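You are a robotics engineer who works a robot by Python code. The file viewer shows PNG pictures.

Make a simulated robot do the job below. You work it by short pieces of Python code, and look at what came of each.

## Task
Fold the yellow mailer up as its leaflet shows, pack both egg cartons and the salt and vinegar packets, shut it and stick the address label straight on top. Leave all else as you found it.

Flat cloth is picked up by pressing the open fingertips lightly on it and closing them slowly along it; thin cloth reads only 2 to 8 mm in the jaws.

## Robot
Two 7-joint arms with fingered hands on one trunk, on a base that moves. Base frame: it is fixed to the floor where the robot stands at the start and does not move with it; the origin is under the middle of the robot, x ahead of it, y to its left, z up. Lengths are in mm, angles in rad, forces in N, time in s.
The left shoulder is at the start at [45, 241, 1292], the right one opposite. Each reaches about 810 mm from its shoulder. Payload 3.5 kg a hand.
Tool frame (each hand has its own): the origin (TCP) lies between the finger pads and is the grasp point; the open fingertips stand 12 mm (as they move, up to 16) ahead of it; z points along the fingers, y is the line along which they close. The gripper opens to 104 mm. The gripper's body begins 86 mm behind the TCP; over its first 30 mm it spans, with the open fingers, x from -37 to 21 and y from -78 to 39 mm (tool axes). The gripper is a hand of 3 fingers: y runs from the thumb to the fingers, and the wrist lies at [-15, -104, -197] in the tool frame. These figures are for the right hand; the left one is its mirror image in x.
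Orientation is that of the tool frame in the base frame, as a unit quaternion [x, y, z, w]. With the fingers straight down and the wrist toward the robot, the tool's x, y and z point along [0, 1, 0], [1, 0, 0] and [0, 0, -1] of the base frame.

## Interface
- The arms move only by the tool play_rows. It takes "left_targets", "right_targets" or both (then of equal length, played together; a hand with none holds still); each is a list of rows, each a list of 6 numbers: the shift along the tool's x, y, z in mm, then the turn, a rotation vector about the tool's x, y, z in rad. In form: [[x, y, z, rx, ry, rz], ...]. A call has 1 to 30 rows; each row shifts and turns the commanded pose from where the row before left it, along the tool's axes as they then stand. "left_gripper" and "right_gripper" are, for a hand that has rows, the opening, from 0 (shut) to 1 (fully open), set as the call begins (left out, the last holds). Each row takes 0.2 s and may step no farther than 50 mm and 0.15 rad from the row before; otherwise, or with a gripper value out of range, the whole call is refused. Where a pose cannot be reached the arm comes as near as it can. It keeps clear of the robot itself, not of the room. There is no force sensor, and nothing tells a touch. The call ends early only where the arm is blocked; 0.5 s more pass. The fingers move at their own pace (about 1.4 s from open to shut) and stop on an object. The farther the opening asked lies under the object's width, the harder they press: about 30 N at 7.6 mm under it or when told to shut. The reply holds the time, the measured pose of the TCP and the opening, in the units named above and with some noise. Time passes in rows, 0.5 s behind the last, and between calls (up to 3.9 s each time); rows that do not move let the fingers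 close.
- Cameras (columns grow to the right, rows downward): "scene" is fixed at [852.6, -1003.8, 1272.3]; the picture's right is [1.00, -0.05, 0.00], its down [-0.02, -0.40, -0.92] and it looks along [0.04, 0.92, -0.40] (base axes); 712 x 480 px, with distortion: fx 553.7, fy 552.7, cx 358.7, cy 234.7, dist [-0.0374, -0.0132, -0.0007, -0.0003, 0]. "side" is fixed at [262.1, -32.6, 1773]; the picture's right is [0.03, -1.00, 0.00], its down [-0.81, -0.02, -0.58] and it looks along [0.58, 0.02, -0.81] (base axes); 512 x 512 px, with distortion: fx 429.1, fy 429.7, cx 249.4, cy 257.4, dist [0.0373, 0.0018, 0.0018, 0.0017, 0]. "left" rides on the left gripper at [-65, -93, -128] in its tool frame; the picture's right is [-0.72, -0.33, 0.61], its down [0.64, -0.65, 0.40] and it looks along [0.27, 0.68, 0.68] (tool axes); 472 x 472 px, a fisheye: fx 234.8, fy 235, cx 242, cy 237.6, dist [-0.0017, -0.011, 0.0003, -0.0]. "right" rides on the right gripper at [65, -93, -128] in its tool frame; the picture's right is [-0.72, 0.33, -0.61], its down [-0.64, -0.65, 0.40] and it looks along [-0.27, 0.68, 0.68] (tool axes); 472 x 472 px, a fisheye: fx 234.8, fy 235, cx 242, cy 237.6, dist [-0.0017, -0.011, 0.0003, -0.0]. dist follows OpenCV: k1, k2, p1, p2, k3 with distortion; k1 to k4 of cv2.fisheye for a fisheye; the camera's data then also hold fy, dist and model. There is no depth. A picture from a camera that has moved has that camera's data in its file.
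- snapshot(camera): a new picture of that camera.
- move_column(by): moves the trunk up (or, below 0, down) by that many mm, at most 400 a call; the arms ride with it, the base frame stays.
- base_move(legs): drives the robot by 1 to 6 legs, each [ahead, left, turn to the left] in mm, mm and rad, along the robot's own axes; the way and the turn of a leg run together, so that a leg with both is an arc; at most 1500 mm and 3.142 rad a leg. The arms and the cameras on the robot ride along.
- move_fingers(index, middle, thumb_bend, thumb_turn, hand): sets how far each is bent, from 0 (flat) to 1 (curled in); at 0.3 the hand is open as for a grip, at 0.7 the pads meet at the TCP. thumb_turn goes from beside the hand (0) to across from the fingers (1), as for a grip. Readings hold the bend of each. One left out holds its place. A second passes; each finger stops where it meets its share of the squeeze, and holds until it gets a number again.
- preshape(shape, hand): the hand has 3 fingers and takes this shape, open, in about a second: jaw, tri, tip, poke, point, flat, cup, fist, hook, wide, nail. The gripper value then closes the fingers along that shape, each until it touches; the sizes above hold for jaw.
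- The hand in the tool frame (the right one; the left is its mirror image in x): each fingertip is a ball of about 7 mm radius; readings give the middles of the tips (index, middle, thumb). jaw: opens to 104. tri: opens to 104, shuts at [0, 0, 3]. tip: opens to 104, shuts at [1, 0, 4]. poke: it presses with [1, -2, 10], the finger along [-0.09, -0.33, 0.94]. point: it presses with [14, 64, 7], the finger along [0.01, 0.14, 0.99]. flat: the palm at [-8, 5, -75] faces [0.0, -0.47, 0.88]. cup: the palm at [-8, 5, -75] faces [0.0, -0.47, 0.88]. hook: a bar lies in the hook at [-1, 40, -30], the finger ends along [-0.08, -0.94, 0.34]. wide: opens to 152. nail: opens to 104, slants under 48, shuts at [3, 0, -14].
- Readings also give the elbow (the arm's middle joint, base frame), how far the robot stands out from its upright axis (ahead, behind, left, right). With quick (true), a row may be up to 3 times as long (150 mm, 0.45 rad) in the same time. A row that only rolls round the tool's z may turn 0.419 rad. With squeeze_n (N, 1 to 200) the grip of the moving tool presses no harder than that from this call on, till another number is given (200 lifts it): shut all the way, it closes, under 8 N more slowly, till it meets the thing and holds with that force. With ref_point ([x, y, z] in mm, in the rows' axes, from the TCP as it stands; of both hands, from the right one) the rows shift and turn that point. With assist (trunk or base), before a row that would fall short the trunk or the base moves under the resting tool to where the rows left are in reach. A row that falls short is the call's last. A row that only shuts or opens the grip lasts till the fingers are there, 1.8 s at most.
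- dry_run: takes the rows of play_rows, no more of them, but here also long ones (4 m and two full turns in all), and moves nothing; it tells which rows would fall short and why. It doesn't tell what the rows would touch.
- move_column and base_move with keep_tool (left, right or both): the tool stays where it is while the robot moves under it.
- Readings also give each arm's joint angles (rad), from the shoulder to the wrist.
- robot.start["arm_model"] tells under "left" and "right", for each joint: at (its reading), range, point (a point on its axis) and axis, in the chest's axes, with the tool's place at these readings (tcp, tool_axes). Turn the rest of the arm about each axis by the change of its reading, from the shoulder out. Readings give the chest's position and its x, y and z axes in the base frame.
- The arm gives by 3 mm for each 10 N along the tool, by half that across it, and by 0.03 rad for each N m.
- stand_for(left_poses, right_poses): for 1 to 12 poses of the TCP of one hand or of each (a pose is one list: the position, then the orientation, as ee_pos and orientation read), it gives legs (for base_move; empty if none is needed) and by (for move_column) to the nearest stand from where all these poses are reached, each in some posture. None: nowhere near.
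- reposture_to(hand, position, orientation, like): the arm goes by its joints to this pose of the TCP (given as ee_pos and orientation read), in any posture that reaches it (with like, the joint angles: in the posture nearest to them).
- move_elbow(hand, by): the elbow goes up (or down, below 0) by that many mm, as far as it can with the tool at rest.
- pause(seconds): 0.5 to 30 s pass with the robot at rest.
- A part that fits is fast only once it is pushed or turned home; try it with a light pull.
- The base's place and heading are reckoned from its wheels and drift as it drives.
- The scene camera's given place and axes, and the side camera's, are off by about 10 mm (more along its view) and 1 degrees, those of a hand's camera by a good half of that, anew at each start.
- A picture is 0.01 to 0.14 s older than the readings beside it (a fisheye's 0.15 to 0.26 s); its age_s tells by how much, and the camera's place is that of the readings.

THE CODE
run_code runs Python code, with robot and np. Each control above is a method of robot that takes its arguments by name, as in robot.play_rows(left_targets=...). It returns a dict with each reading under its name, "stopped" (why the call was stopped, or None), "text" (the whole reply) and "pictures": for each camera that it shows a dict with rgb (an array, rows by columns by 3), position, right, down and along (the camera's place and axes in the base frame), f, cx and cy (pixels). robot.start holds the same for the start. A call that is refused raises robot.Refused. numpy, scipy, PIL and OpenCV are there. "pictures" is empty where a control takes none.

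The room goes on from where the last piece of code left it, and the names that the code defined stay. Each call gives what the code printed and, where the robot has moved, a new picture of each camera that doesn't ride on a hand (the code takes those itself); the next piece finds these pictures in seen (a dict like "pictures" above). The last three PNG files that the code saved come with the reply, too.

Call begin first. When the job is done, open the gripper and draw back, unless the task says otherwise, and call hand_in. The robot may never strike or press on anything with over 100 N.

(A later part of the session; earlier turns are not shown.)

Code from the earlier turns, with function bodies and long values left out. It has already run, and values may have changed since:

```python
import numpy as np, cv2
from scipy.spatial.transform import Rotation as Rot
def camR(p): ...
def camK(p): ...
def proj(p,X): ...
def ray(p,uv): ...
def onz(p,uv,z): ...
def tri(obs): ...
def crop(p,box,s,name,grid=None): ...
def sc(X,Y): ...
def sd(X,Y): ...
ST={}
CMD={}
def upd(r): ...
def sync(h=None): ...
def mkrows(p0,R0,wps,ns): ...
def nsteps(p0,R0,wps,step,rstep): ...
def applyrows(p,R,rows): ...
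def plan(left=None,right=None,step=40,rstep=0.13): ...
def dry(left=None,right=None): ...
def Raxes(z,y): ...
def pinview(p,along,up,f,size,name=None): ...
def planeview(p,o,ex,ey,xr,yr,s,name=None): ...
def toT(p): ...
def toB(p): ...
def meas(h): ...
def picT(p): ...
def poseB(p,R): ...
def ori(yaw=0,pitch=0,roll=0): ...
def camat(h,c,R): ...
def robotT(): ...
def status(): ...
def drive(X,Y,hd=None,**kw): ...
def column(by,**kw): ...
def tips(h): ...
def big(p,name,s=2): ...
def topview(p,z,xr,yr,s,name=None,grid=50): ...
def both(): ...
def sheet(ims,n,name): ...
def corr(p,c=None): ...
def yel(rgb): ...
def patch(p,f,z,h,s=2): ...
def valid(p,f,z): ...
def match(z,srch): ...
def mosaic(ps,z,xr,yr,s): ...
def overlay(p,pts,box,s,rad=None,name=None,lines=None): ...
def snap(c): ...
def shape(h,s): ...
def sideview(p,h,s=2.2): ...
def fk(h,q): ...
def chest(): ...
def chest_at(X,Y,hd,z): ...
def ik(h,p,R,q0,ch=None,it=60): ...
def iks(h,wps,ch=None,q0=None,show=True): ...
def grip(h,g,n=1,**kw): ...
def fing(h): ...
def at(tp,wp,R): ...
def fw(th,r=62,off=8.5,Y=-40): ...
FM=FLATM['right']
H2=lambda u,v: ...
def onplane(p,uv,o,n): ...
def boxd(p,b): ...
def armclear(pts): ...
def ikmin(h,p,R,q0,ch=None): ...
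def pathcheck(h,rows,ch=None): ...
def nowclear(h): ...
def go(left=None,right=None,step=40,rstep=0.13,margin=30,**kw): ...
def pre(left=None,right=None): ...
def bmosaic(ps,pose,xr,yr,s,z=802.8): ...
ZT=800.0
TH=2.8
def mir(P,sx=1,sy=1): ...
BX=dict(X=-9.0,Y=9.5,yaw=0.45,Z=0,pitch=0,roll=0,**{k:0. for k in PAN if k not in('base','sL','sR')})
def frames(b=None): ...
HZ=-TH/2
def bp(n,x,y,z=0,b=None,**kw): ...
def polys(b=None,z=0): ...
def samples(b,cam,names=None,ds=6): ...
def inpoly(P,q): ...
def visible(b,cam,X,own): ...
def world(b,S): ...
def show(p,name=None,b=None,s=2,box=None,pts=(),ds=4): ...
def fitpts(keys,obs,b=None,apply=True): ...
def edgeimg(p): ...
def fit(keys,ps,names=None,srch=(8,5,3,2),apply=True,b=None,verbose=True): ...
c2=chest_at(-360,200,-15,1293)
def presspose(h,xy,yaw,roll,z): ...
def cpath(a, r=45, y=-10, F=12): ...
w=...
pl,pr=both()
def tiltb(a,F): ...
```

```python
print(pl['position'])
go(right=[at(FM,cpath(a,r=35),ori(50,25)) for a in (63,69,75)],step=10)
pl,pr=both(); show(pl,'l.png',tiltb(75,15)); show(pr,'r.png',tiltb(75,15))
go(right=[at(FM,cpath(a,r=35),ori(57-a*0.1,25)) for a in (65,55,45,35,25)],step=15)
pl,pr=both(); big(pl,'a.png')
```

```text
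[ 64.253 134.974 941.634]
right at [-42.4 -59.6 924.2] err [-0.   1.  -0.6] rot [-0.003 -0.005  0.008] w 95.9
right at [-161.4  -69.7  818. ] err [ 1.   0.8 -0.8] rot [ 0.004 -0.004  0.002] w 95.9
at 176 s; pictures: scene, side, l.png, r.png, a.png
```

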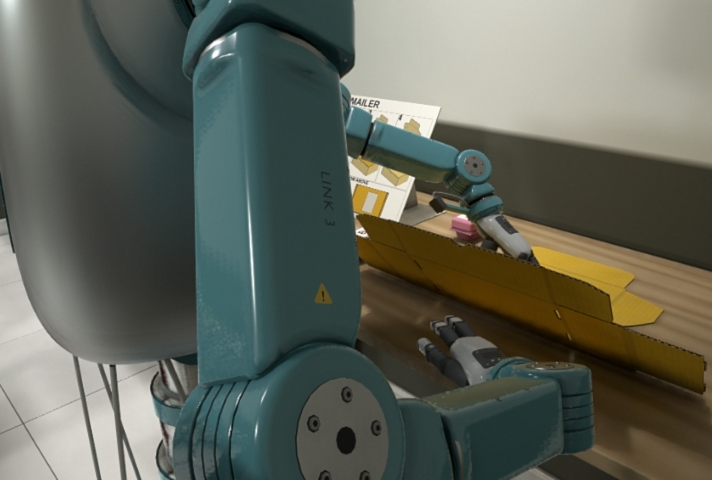

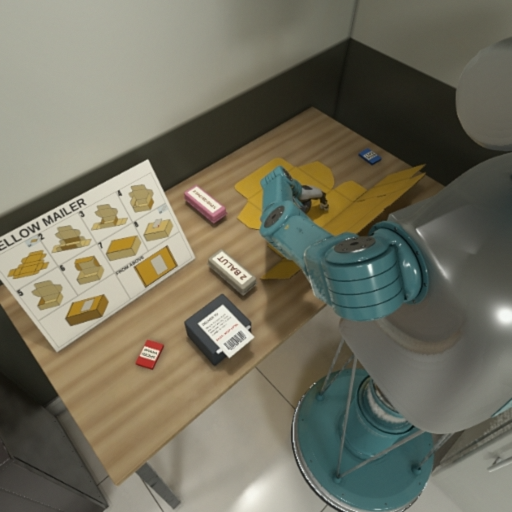

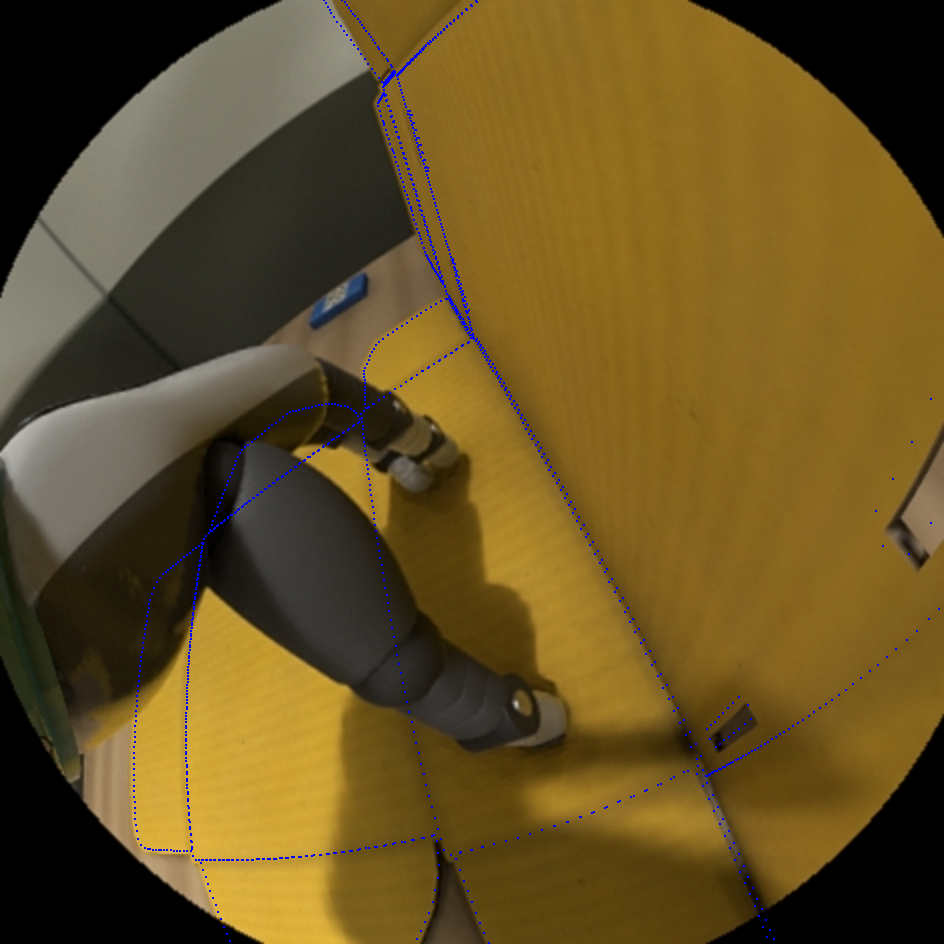

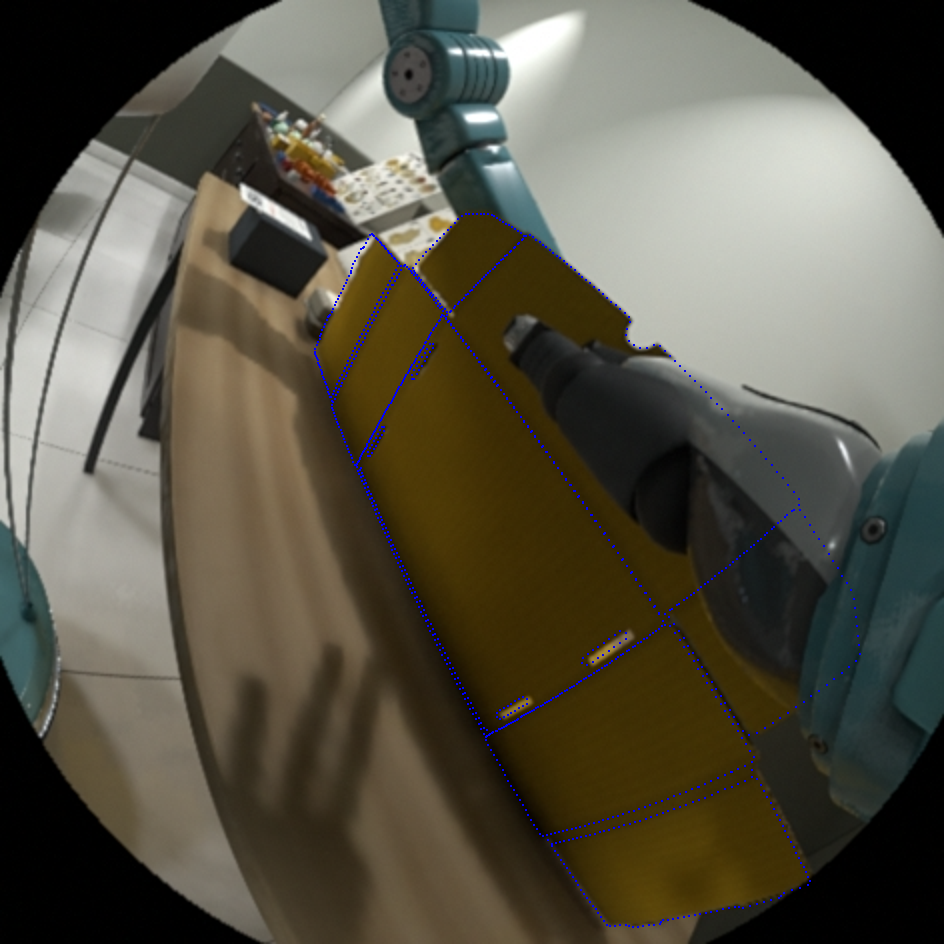

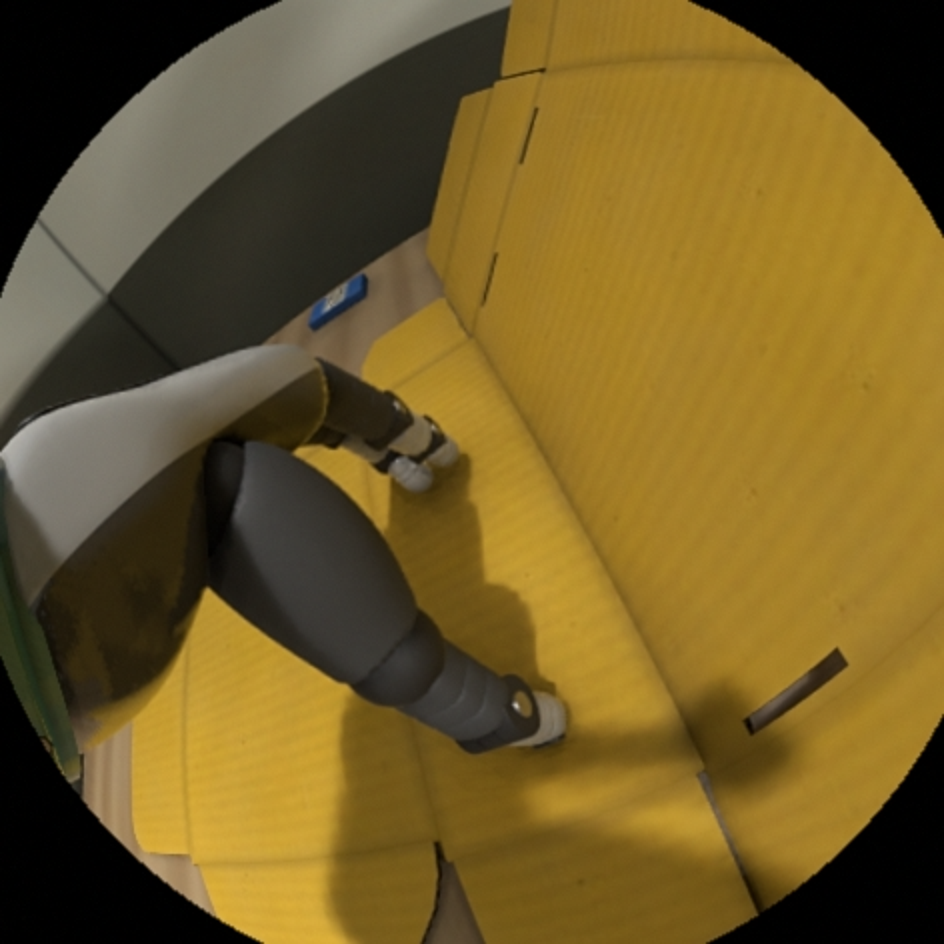

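```python
b=tiltb(48,8); o=fit(['X','Y','Z','yaw','pitch','B','F'],[pl,pr],b=b,apply=False); b.update(o)
go(right=[at(FM,(-150,-40,850),ori(55,25)),at(FM,(-190,-90,800),ori(57,25))],step=20)
go(left=presspose('left',(130,45),-85,-12,850),step=15)
go(left=presspose('left',(120,55),-85,0,990),check=True)
pl,pr=both(); o=fit(['X','Y','Z','yaw','pitch','B','F'],[pl,pr],b=b,apply=False); b.update(o); show(pl,'l.png',b); show(pr,'r.png',b);
```

```text
{'X': 21.5, 'Y': 9.9, 'Z': 60.2, 'yaw': 2.5, 'pitch': 48.2, 'B': 48.4, 'F': 0.2} n 1250 med 0.32
right at [-244.8 -157.3  736.7] err [2.2 0.1 0.5] rot [ 0.    -0.007 -0.001] w 95.9
left at [130.7  44.4 853.7] err [ 0.7 -0.6  0.3] rot [-0.002 -0.001  0.002] w 102.0
left at [121.5  55.5 993.5] err [1.5 0.5 0.6] rot [-0.003  0.002  0.003] w 102.0
{'X': 20.7, 'Y': 8.9, 'Z': 59.8, 'yaw': 2.4, 'pitch': 47.4, 'B': 47.4, 'F': 7.2} n 1396 med 0.23
at 184 s; pictures: scene, side, l.png, r.png
```

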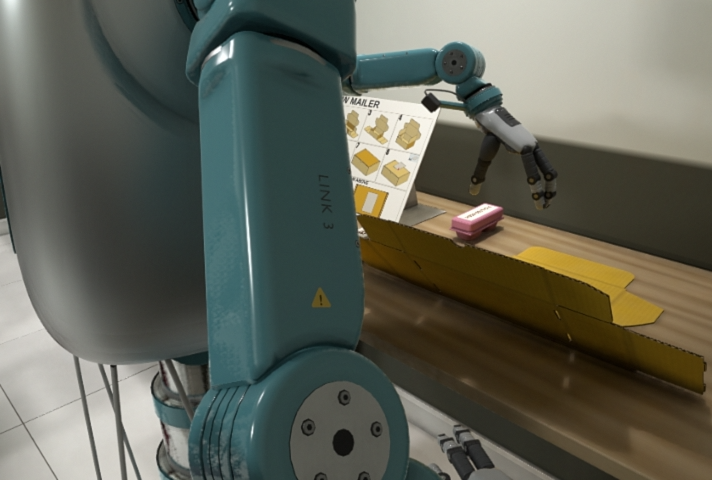

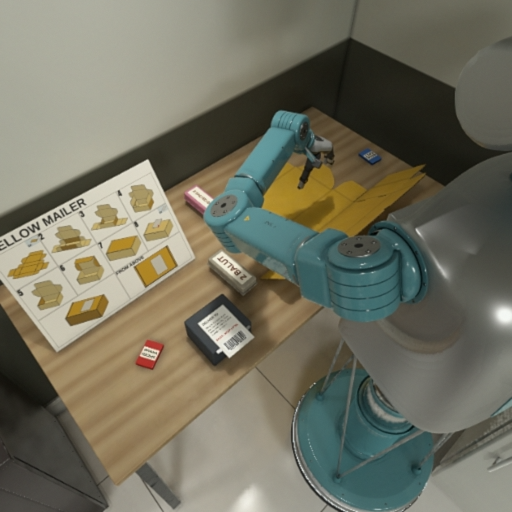

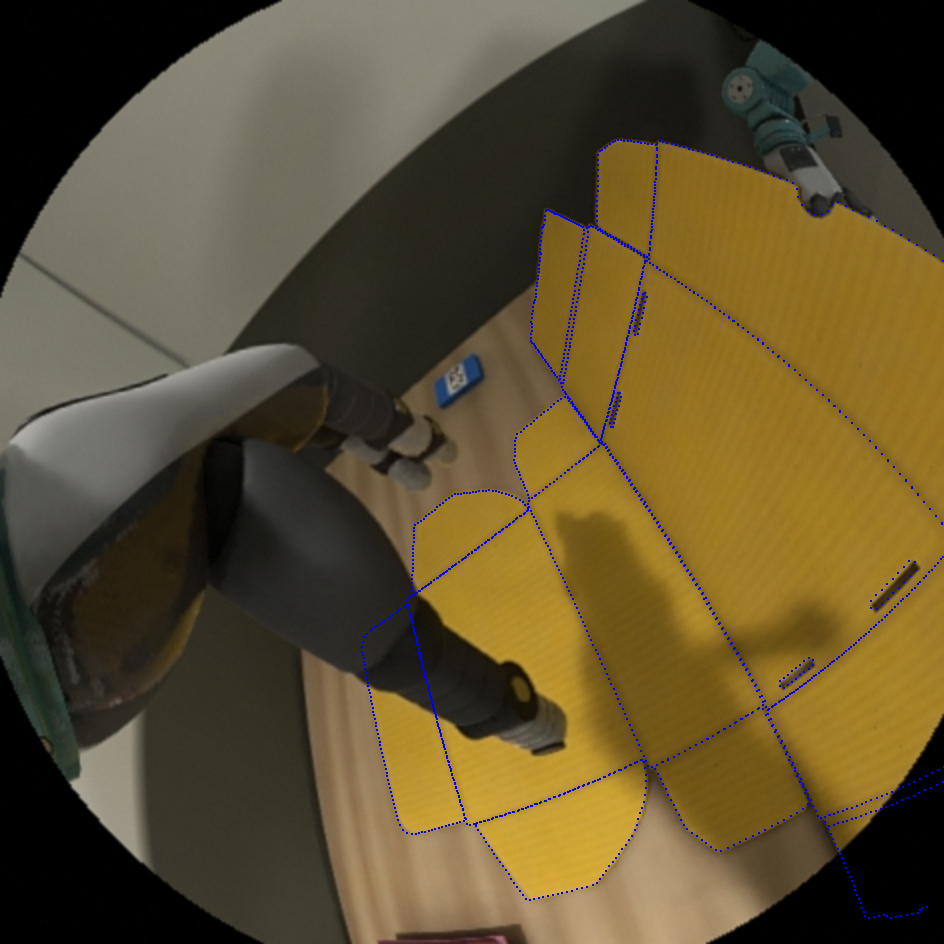

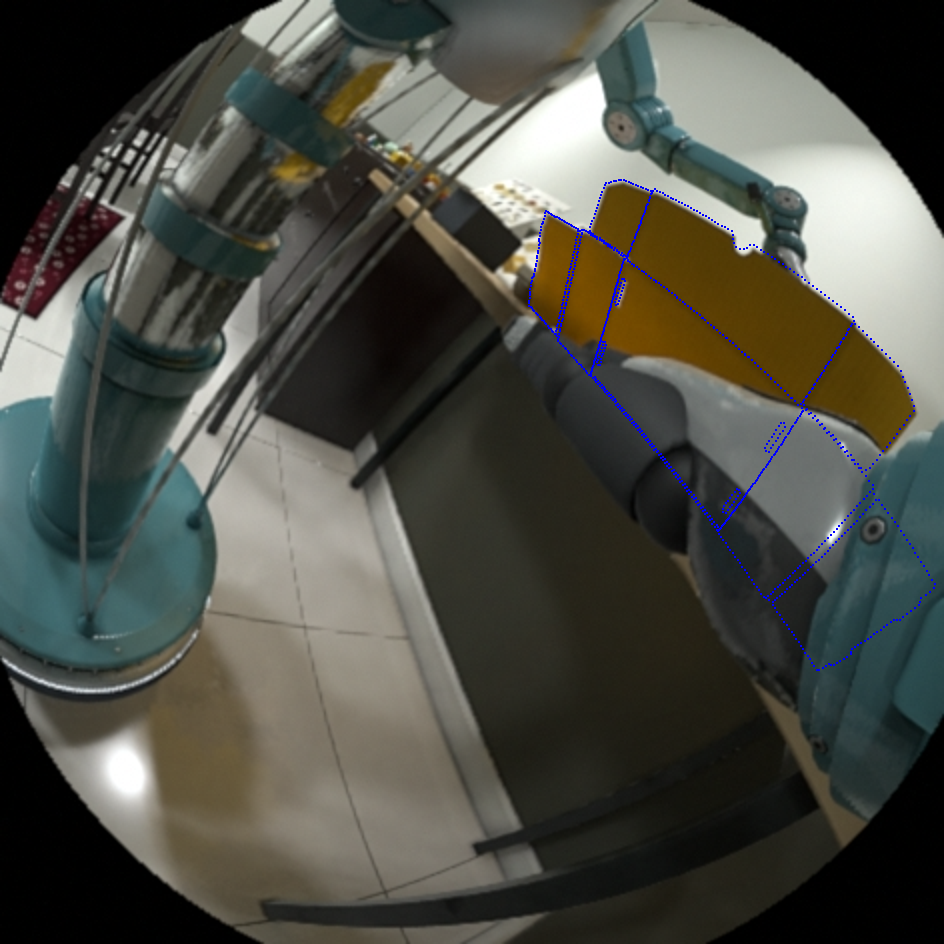

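```python
def bpt(a,r=74,off=7.5):
    t=np.radians(a); return (72-r*np.cos(t)+off*np.sin(t),802.8+r*np.sin(t)+off*np.cos(t))
w=[presspose('left',(bpt(a)[0]+4*a/47,25),-87.6,0,bpt(a)[1]) for a in (62,48,40,30,20,10,0)]
pre(left=w)
go(left=w[0]); go(left=w[1:],step=8)
go(left=presspose('left',(-2,25),-87.6,0,806),step=5); print(tips('left').round(1))
pl,pr=both(); BX.update(B=40,lid=-5); fit(['X','Y','yaw','F','B','lid','tuck'],[pl,pr],srch=(14,8,5,3,2)); show(pl,'l.png'); show(pr,'r.png');
```

```text
left ((120.93586016478167, 'printer'), np.float64(5.933014728298811e-13), array([ -50.,  399., 1076.]), array([ 0.83,  0.2 , -1.4 ,  1.37,  0.88, -0.74, -0.15]))
every row is in reach
left at [ 49.2  25.1 874.4] err [ 0.1  0.1 -0.1] rot [-0.005 -0.002  0.001] w 102.0
left at [ -0.2  24.1 812.9] err [ 1.8 -0.9 -0.3] rot [-0.007 -0.003  0.001] w 102.0
left at [ -1.1  23.2 812. ] err [ 0.9 -1.8  3.1] rot [-0.016 -0.004  0.002] w 96.4
[[ -4.  -35.8 811.6]
 [ 12.7 -35.5 810.1]
 [ -3.4  84.6 808.8]]
{'X': -7.7, 'Y': 4.6, 'yaw': 2.0, 'F': 7.2, 'B': 65.1, 'lid': -37.4, 'tuck': -8.2} n 629 med 0.3
at 190 s; pictures: scene, side, l.png, r.png
```

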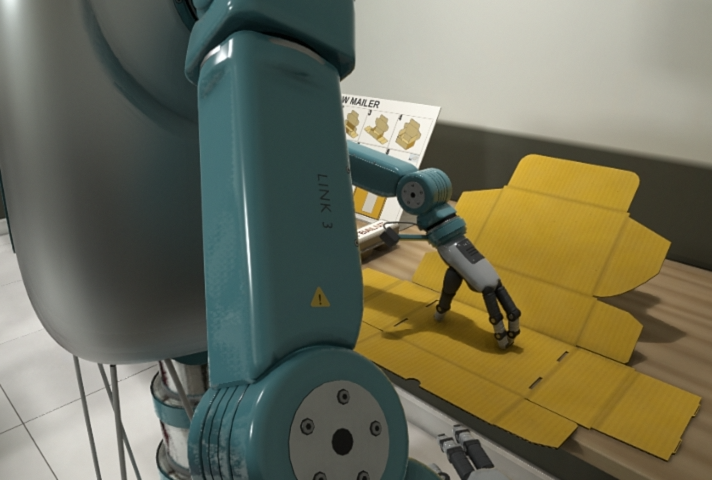

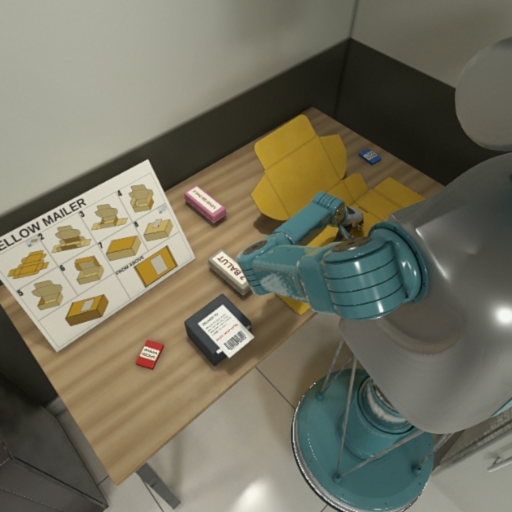

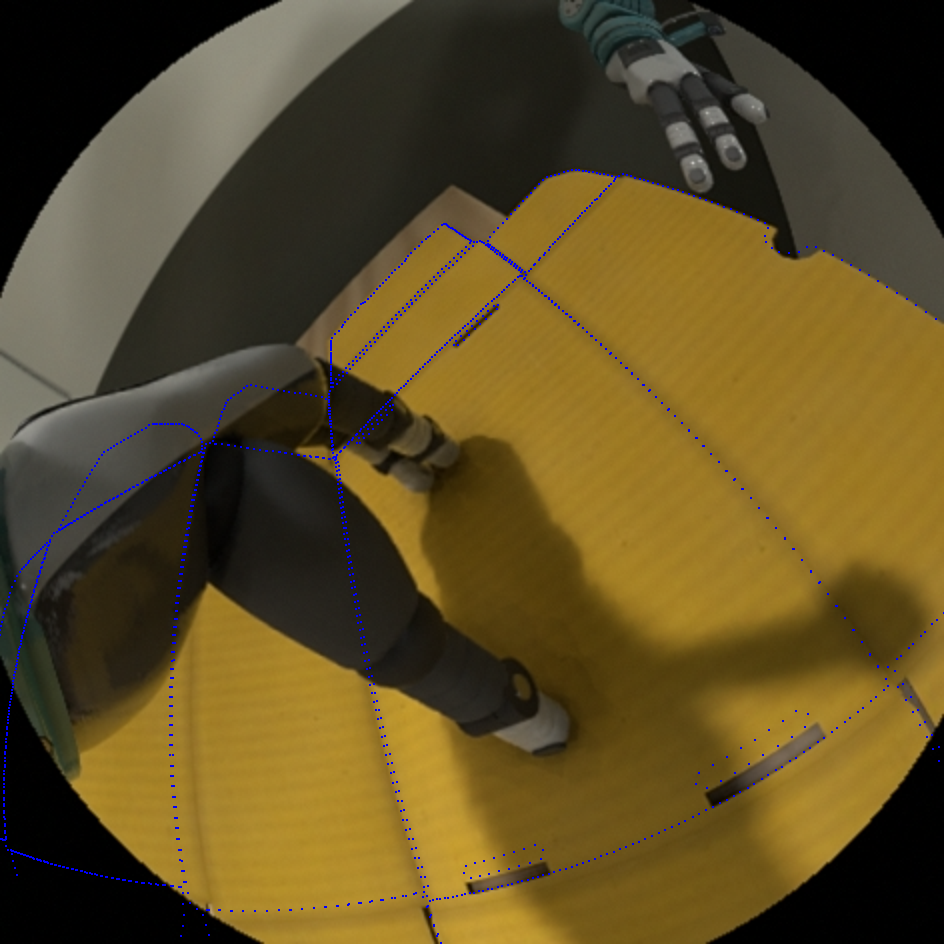

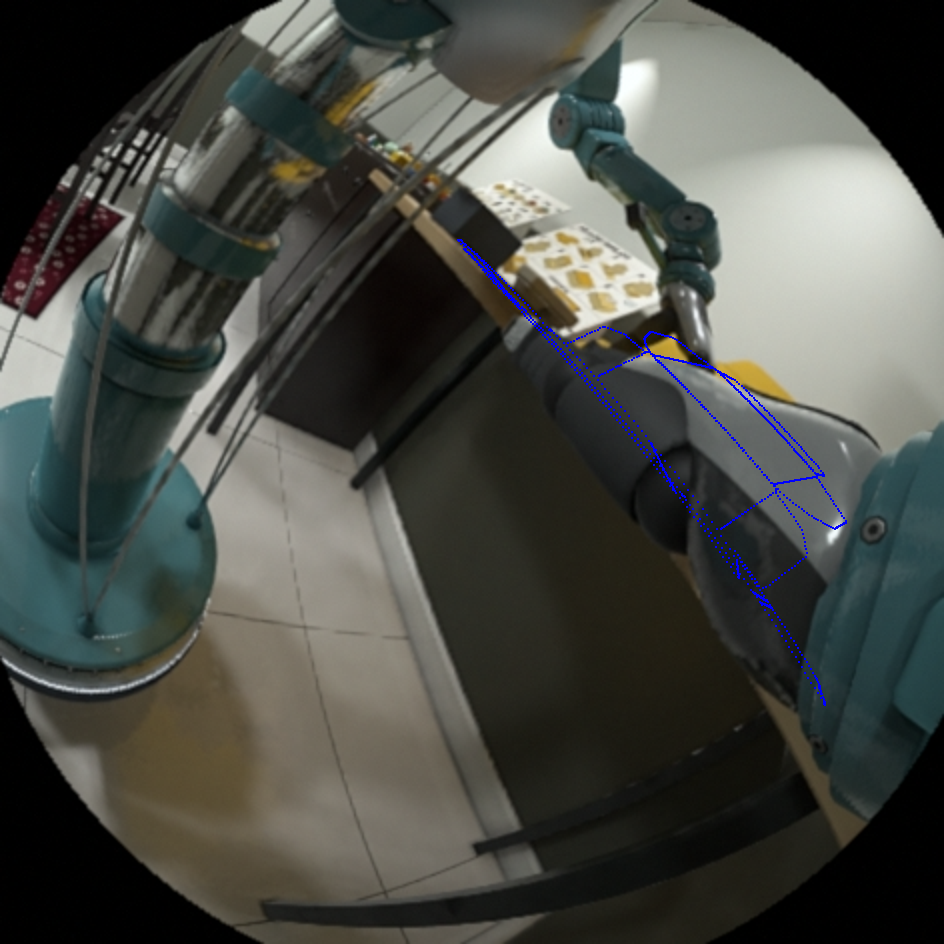

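```python
def all4():
    a,b=both(); return [a,b,snap('scene'),snap('side')]
ps=all4(); BX.update(X=-6,Y=8,yaw=2.3,B=46,lid=-2,tuck=0); fit(['X','Y','yaw','F','B','lid','tuck'],[ps[0],ps[2],ps[3]],srch=(6,4,3,2)); show(ps[2],'a.png',box=(340,130,712,480),s=3)
def fwp(th,r=62,y=-25): return bp('F',-79-r,y,-TH-7,F=th)
w=[at(FM,(-190,-80,785),ori(57,25)),at(FM,fwp(0)-[0,0,8],ori(57,25))]+[at(FM,fwp(t),ori(57,25-max(0,t-30)*0.25)) for t in (10,20,30,40,50,60,70,80,90)]
pre(right=w)
go(right=w,step=12)
ps=all4(); BX['F']=90; fit(['X','Y','yaw','F'],[ps[0],ps[1],ps[2]]); show(ps[0],'l.png'); show(ps[1],'r.png');
```

```text
{'X': -6.5, 'Y': 5.9, 'yaw': 2.1, 'F': 7.4, 'B': 44.2, 'lid': -0.6, 'tuck': -1.9} n 2224 med 0.26
right ((59.53296171181273, 'microwave'), np.float64(8.520348036615672e-13), array([-487., -235., 1081.]), array([-0.29,  0.8 , -0.16,  1.92,  1.45, -0.93, -1.23]))
every row is in reach
right at [-158.3 -100.3  823.8] err [-1.   0.7 -0.7] rot [-0.005 -0.001  0.012] w 95.9
{'X': -0.2, 'Y': 4.4, 'yaw': 4.1, 'F': 83.0} n 1598 med 0.29
at 200 s; pictures: scene, side, a.png, l.png, r.png
```

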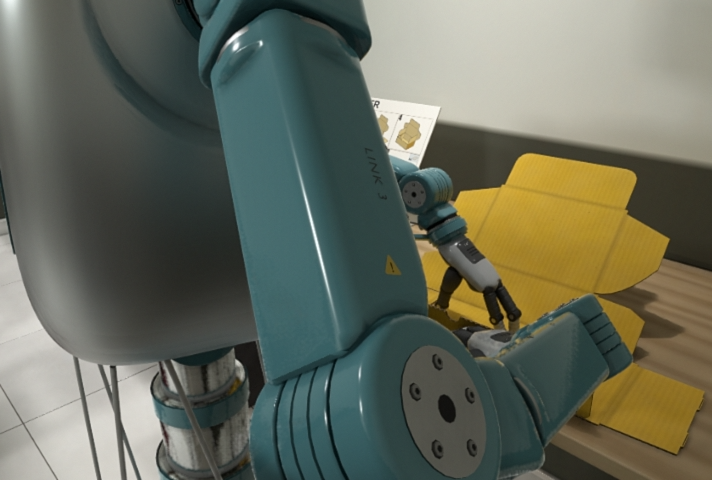

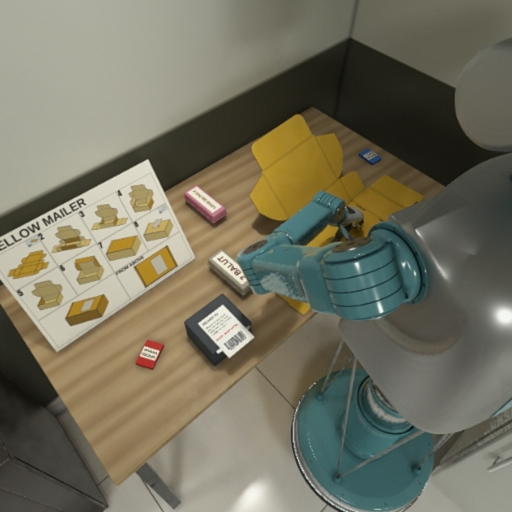

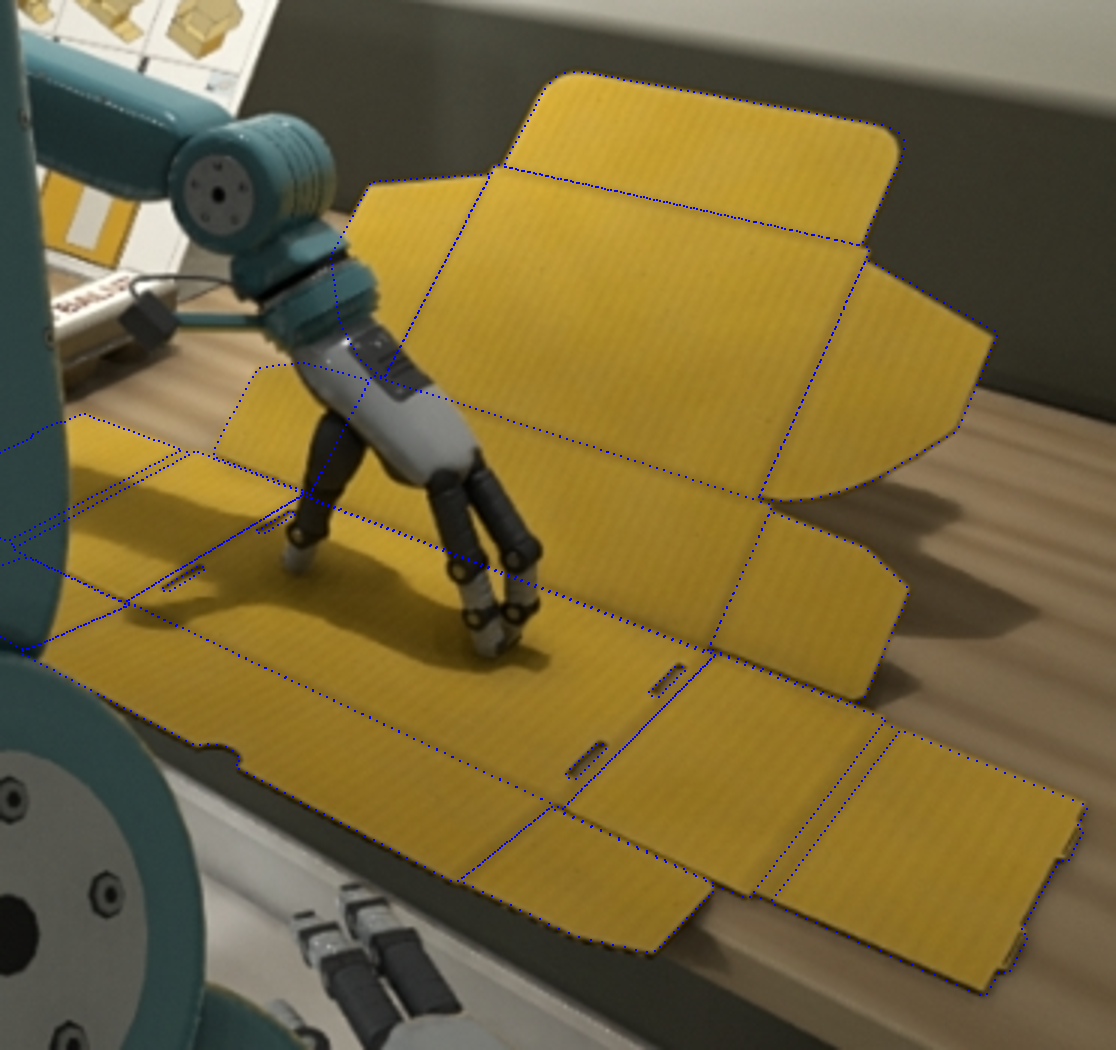

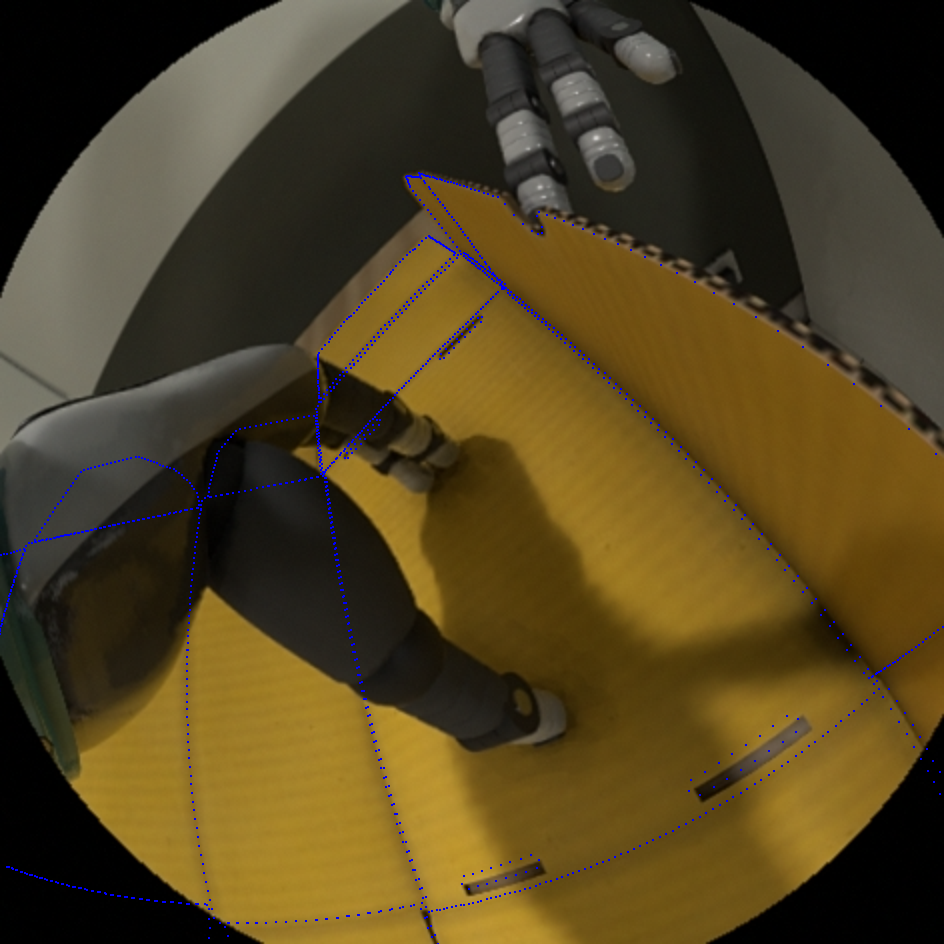

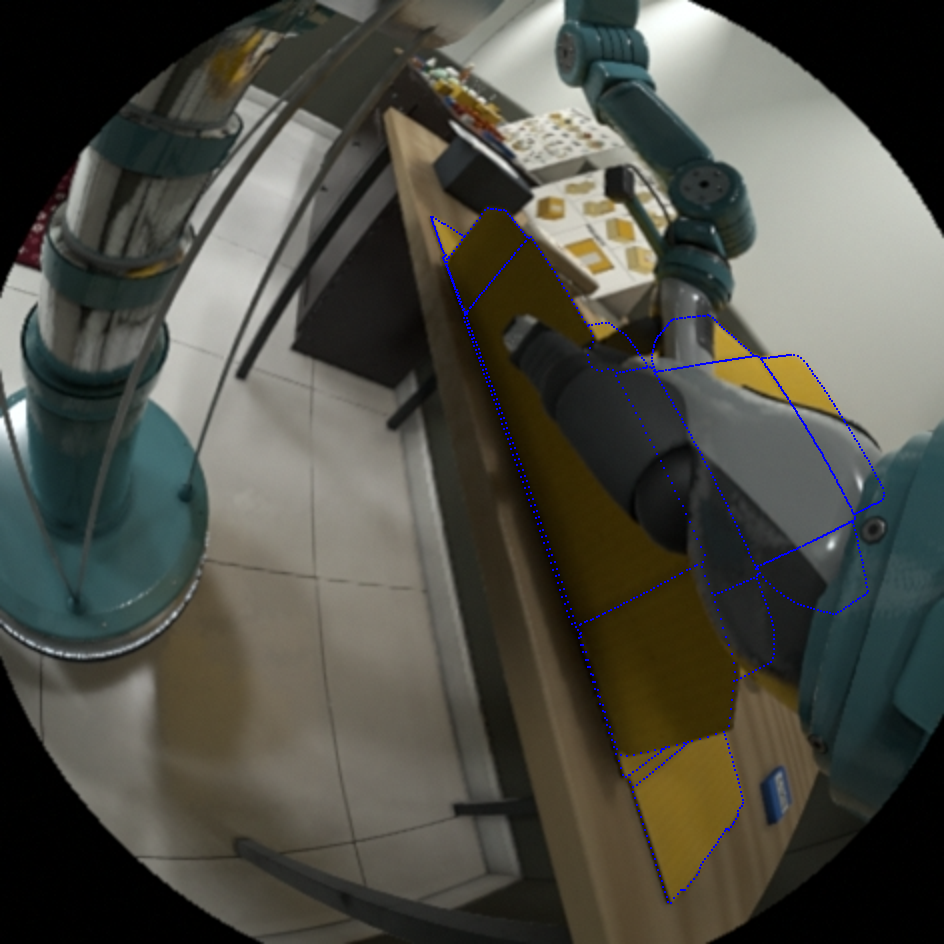

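```python
p_,R_=CMD['left']
go(left=(p_-[0,0,1.5],R_*Rot.from_rotvec([0.025,0,0])),step=5); print(tips('left').round(1),ST['left_fingertips'])
w=[at(FM,fwp(t,y=0),ori(52,25-max(0,t-30)*0.25)) for t in (90,100,110,117)]
go(right=w,step=8)
ps=all4(); BX['F']=113; fit(['X','Y','yaw','F'],[ps[0],ps[1],ps[2]]); show(ps[0],'a.png'); Fmax=BX['F']
go(right=[at(FM,fwp(t,y=0),ori(52,25-max(0,t-30)*0.25)) for t in (105,90,70)],step=8)
ps=all4(); BX['F']=Fmax-27; fit(['X','Y','yaw','F'],[ps[0],ps[1],ps[2]]); show(ps[0],'l.png'); show(ps[1],'r.png');
```

```text
left at [ -1.1  24.2 813.5] err [ 0.9 -0.8  6.1] rot [-0.025 -0.007  0.002] w 92.4
[[ -4.  -34.8 812.1]
 [ 13.4 -34.3 811.3]
 [ -5.6  82.6 811.2]] [[-5.5, 58.7, 2.4], [11.9, 59.0, 3.3], [-1.9, -58.6, 1.3]]
right at [-132.4  -75.4  833.4] err [-0.6  0.3 -0.3] rot [ 0.001 -0.007  0.007] w 95.9
{'X': -0.8, 'Y': 3.4, 'yaw': 4.4, 'F': 115.9} n 1519 med 0.28
right at [-177.2  -74.7  808.7] err [ 0.1 -0.  -0.5] rot [-0.004 -0.004  0.001] w 95.9
right clearance now (54.74894583855951, 'microwave') [-516. -221. 1080.]
{'X': 0.5, 'Y': 3.5, 'yaw': 4.2, 'F': 87.8} n 1740 med 0.27
at 218 s; pictures: scene, side, a.png, l.png, r.png
```

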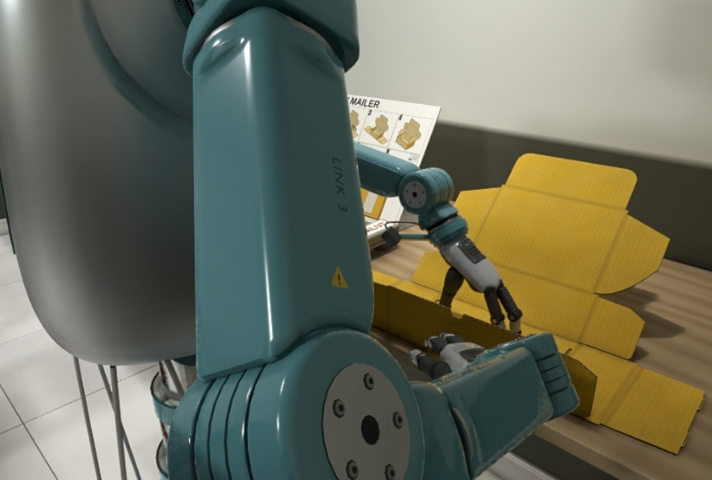

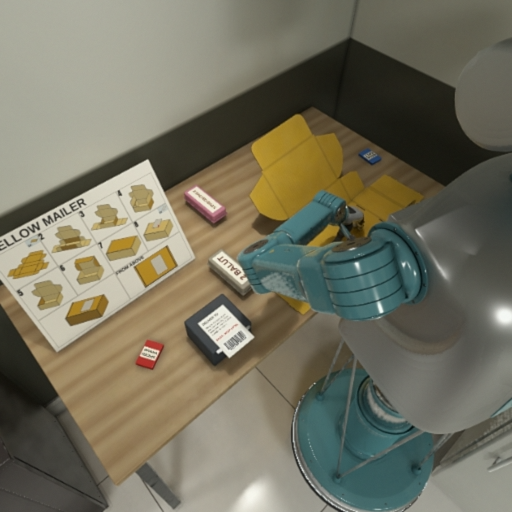

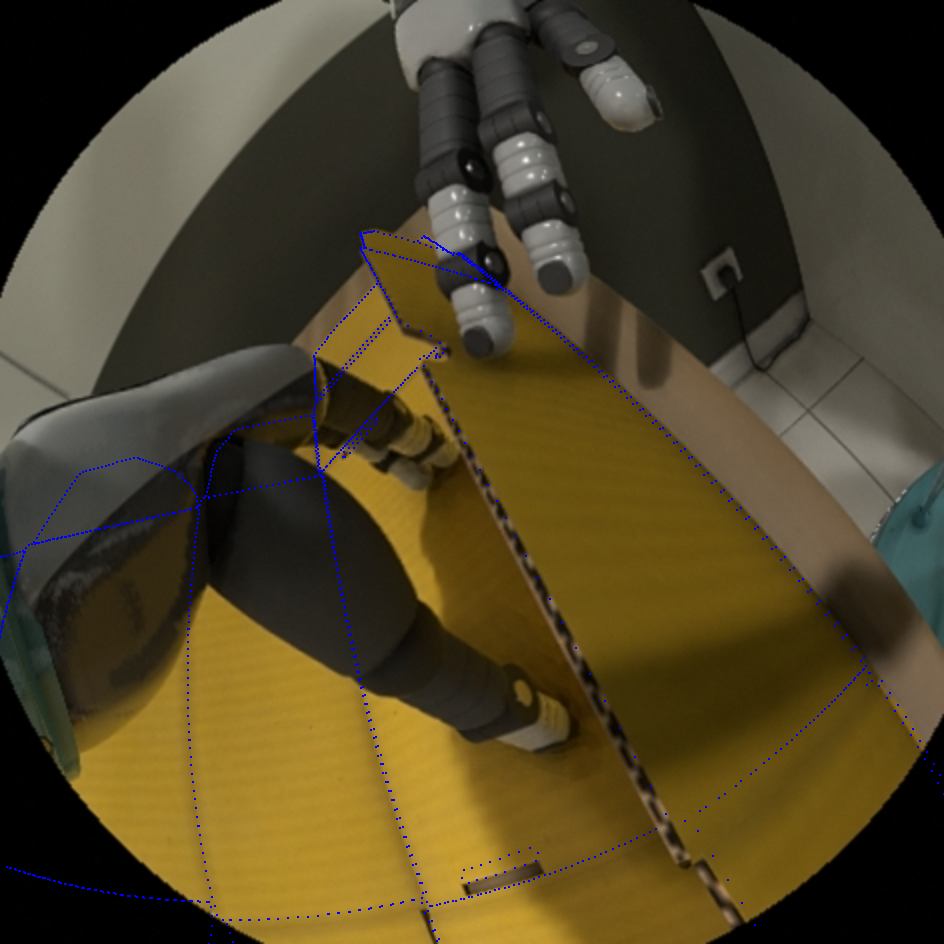

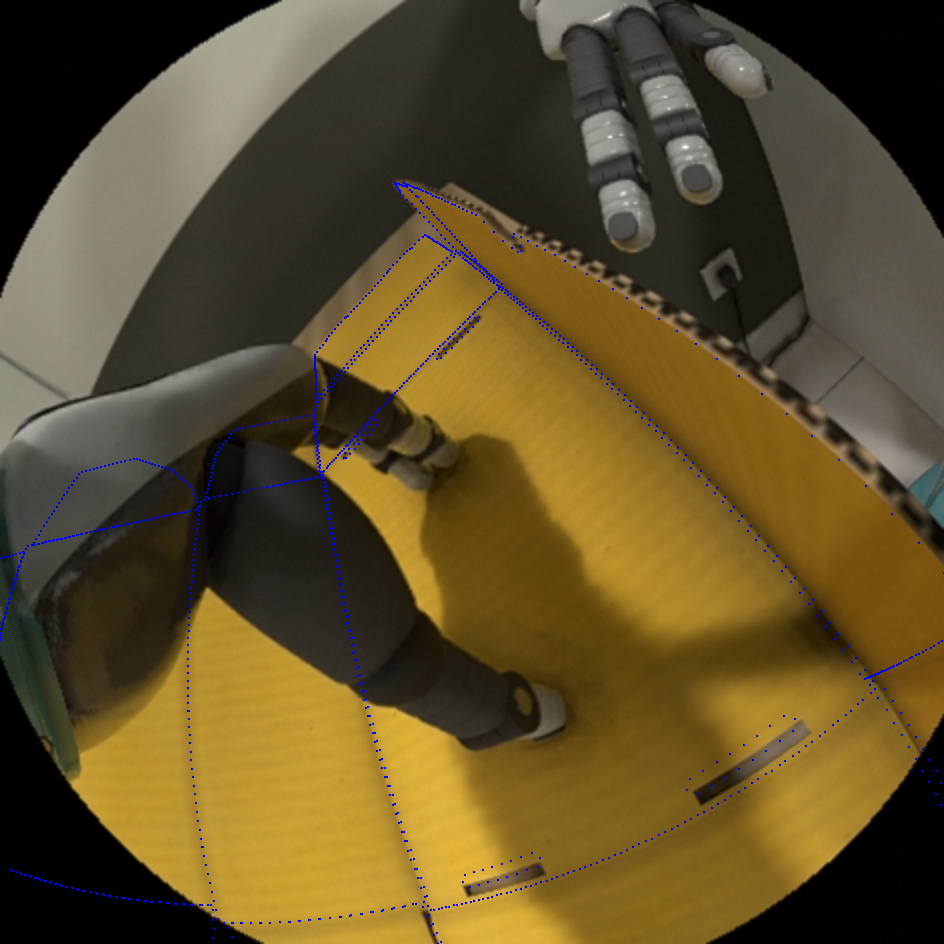

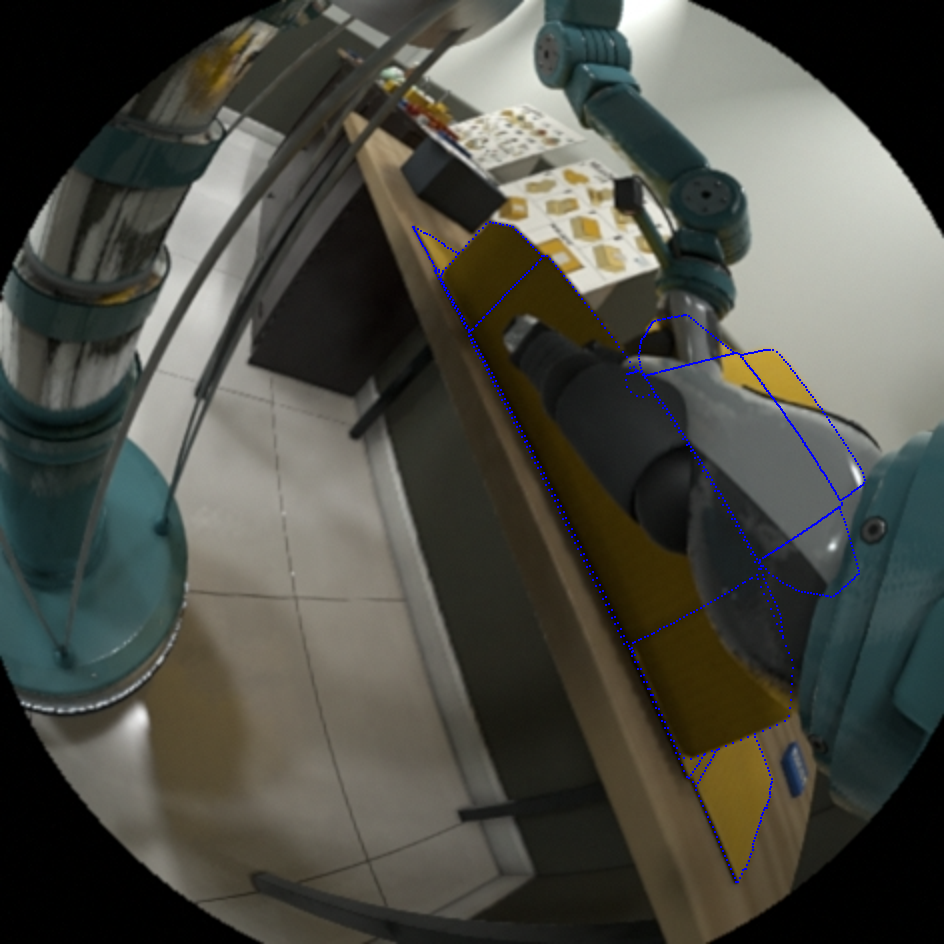

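```python
go(right=[at(FM,fwp(t,y=0),ori(52,25-max(0,t-30)*0.25)) for t in (90,105,115,120)],step=8)
ps=all4(); BX['F']=119; fit(['X','Y','yaw','F'],[ps[0],ps[1],ps[2]]); Fmax=BX['F']
go(right=[at(FM,fwp(t,y=0),ori(52,25-max(0,t-30)*0.25)) for t in (105,90,78)],step=8)
ps=all4(); BX['F']=Fmax-28; fit(['X','Y','yaw','F'],[ps[0],ps[1],ps[2]])
w=[at(FM,(-100,-40,905),ori(55,5)),at(FM,(-20,-130,950),ori(45,0)),at(FM,(60,-170,960),ori(25,0))]
pre(right=w)
go(right=w,step=25); status()
```

```text
right at [-129.4  -76.5  834.1] err [-1.2  0.2  0.2] rot [ 0.002 -0.004  0.003] w 95.9
{'X': 0.3, 'Y': 3.1, 'yaw': 4.4, 'F': 118.7} n 1461 med 0.26
right at [-168.9  -75.9  816.6] err [ 0.2 -0.2  0.5] rot [ 0.003 -0.002 -0.005] w 95.9
{'X': 0.7, 'Y': 3.6, 'yaw': 4.1, 'F': 92.2} n 1670 med 0.3
right ((67.85899256003552, 'microwave'), np.float64(4.57229418771151e-13), array([-407., -287., 1114.]), array([ 0.14,  0.95, -0.19,  1.96,  1.14, -1.09, -0.3 ]))
every row is in reach
right at [ -41.6 -205.4  939.8] err [-0.6 -0.5  0.6] rot [0.    0.003 0.004] w 95.9
t 232.3 robot -367 202 -14.6 chest [-343.  196. 1292.]
left [ -0.7  23.4 814.2] z [ 0.   -0.02 -1.  ] y [ 0.04 -1.    0.02] w 92.6 elb [ -53.  397. 1072.] q [0.827, 0.187, -1.398, 1.354, 0.883, -0.742, -0.155]
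right [ -41.6 -205.4  939.8] z [-0.  0. -1.] y [ 0.9   0.43 -0.  ] w 95.9 elb [-405. -289. 1114.] q [0.145, 0.96, -0.197, 1.957, 1.148, -1.087, -0.3]
at 233 s; pictures: scene, side
```

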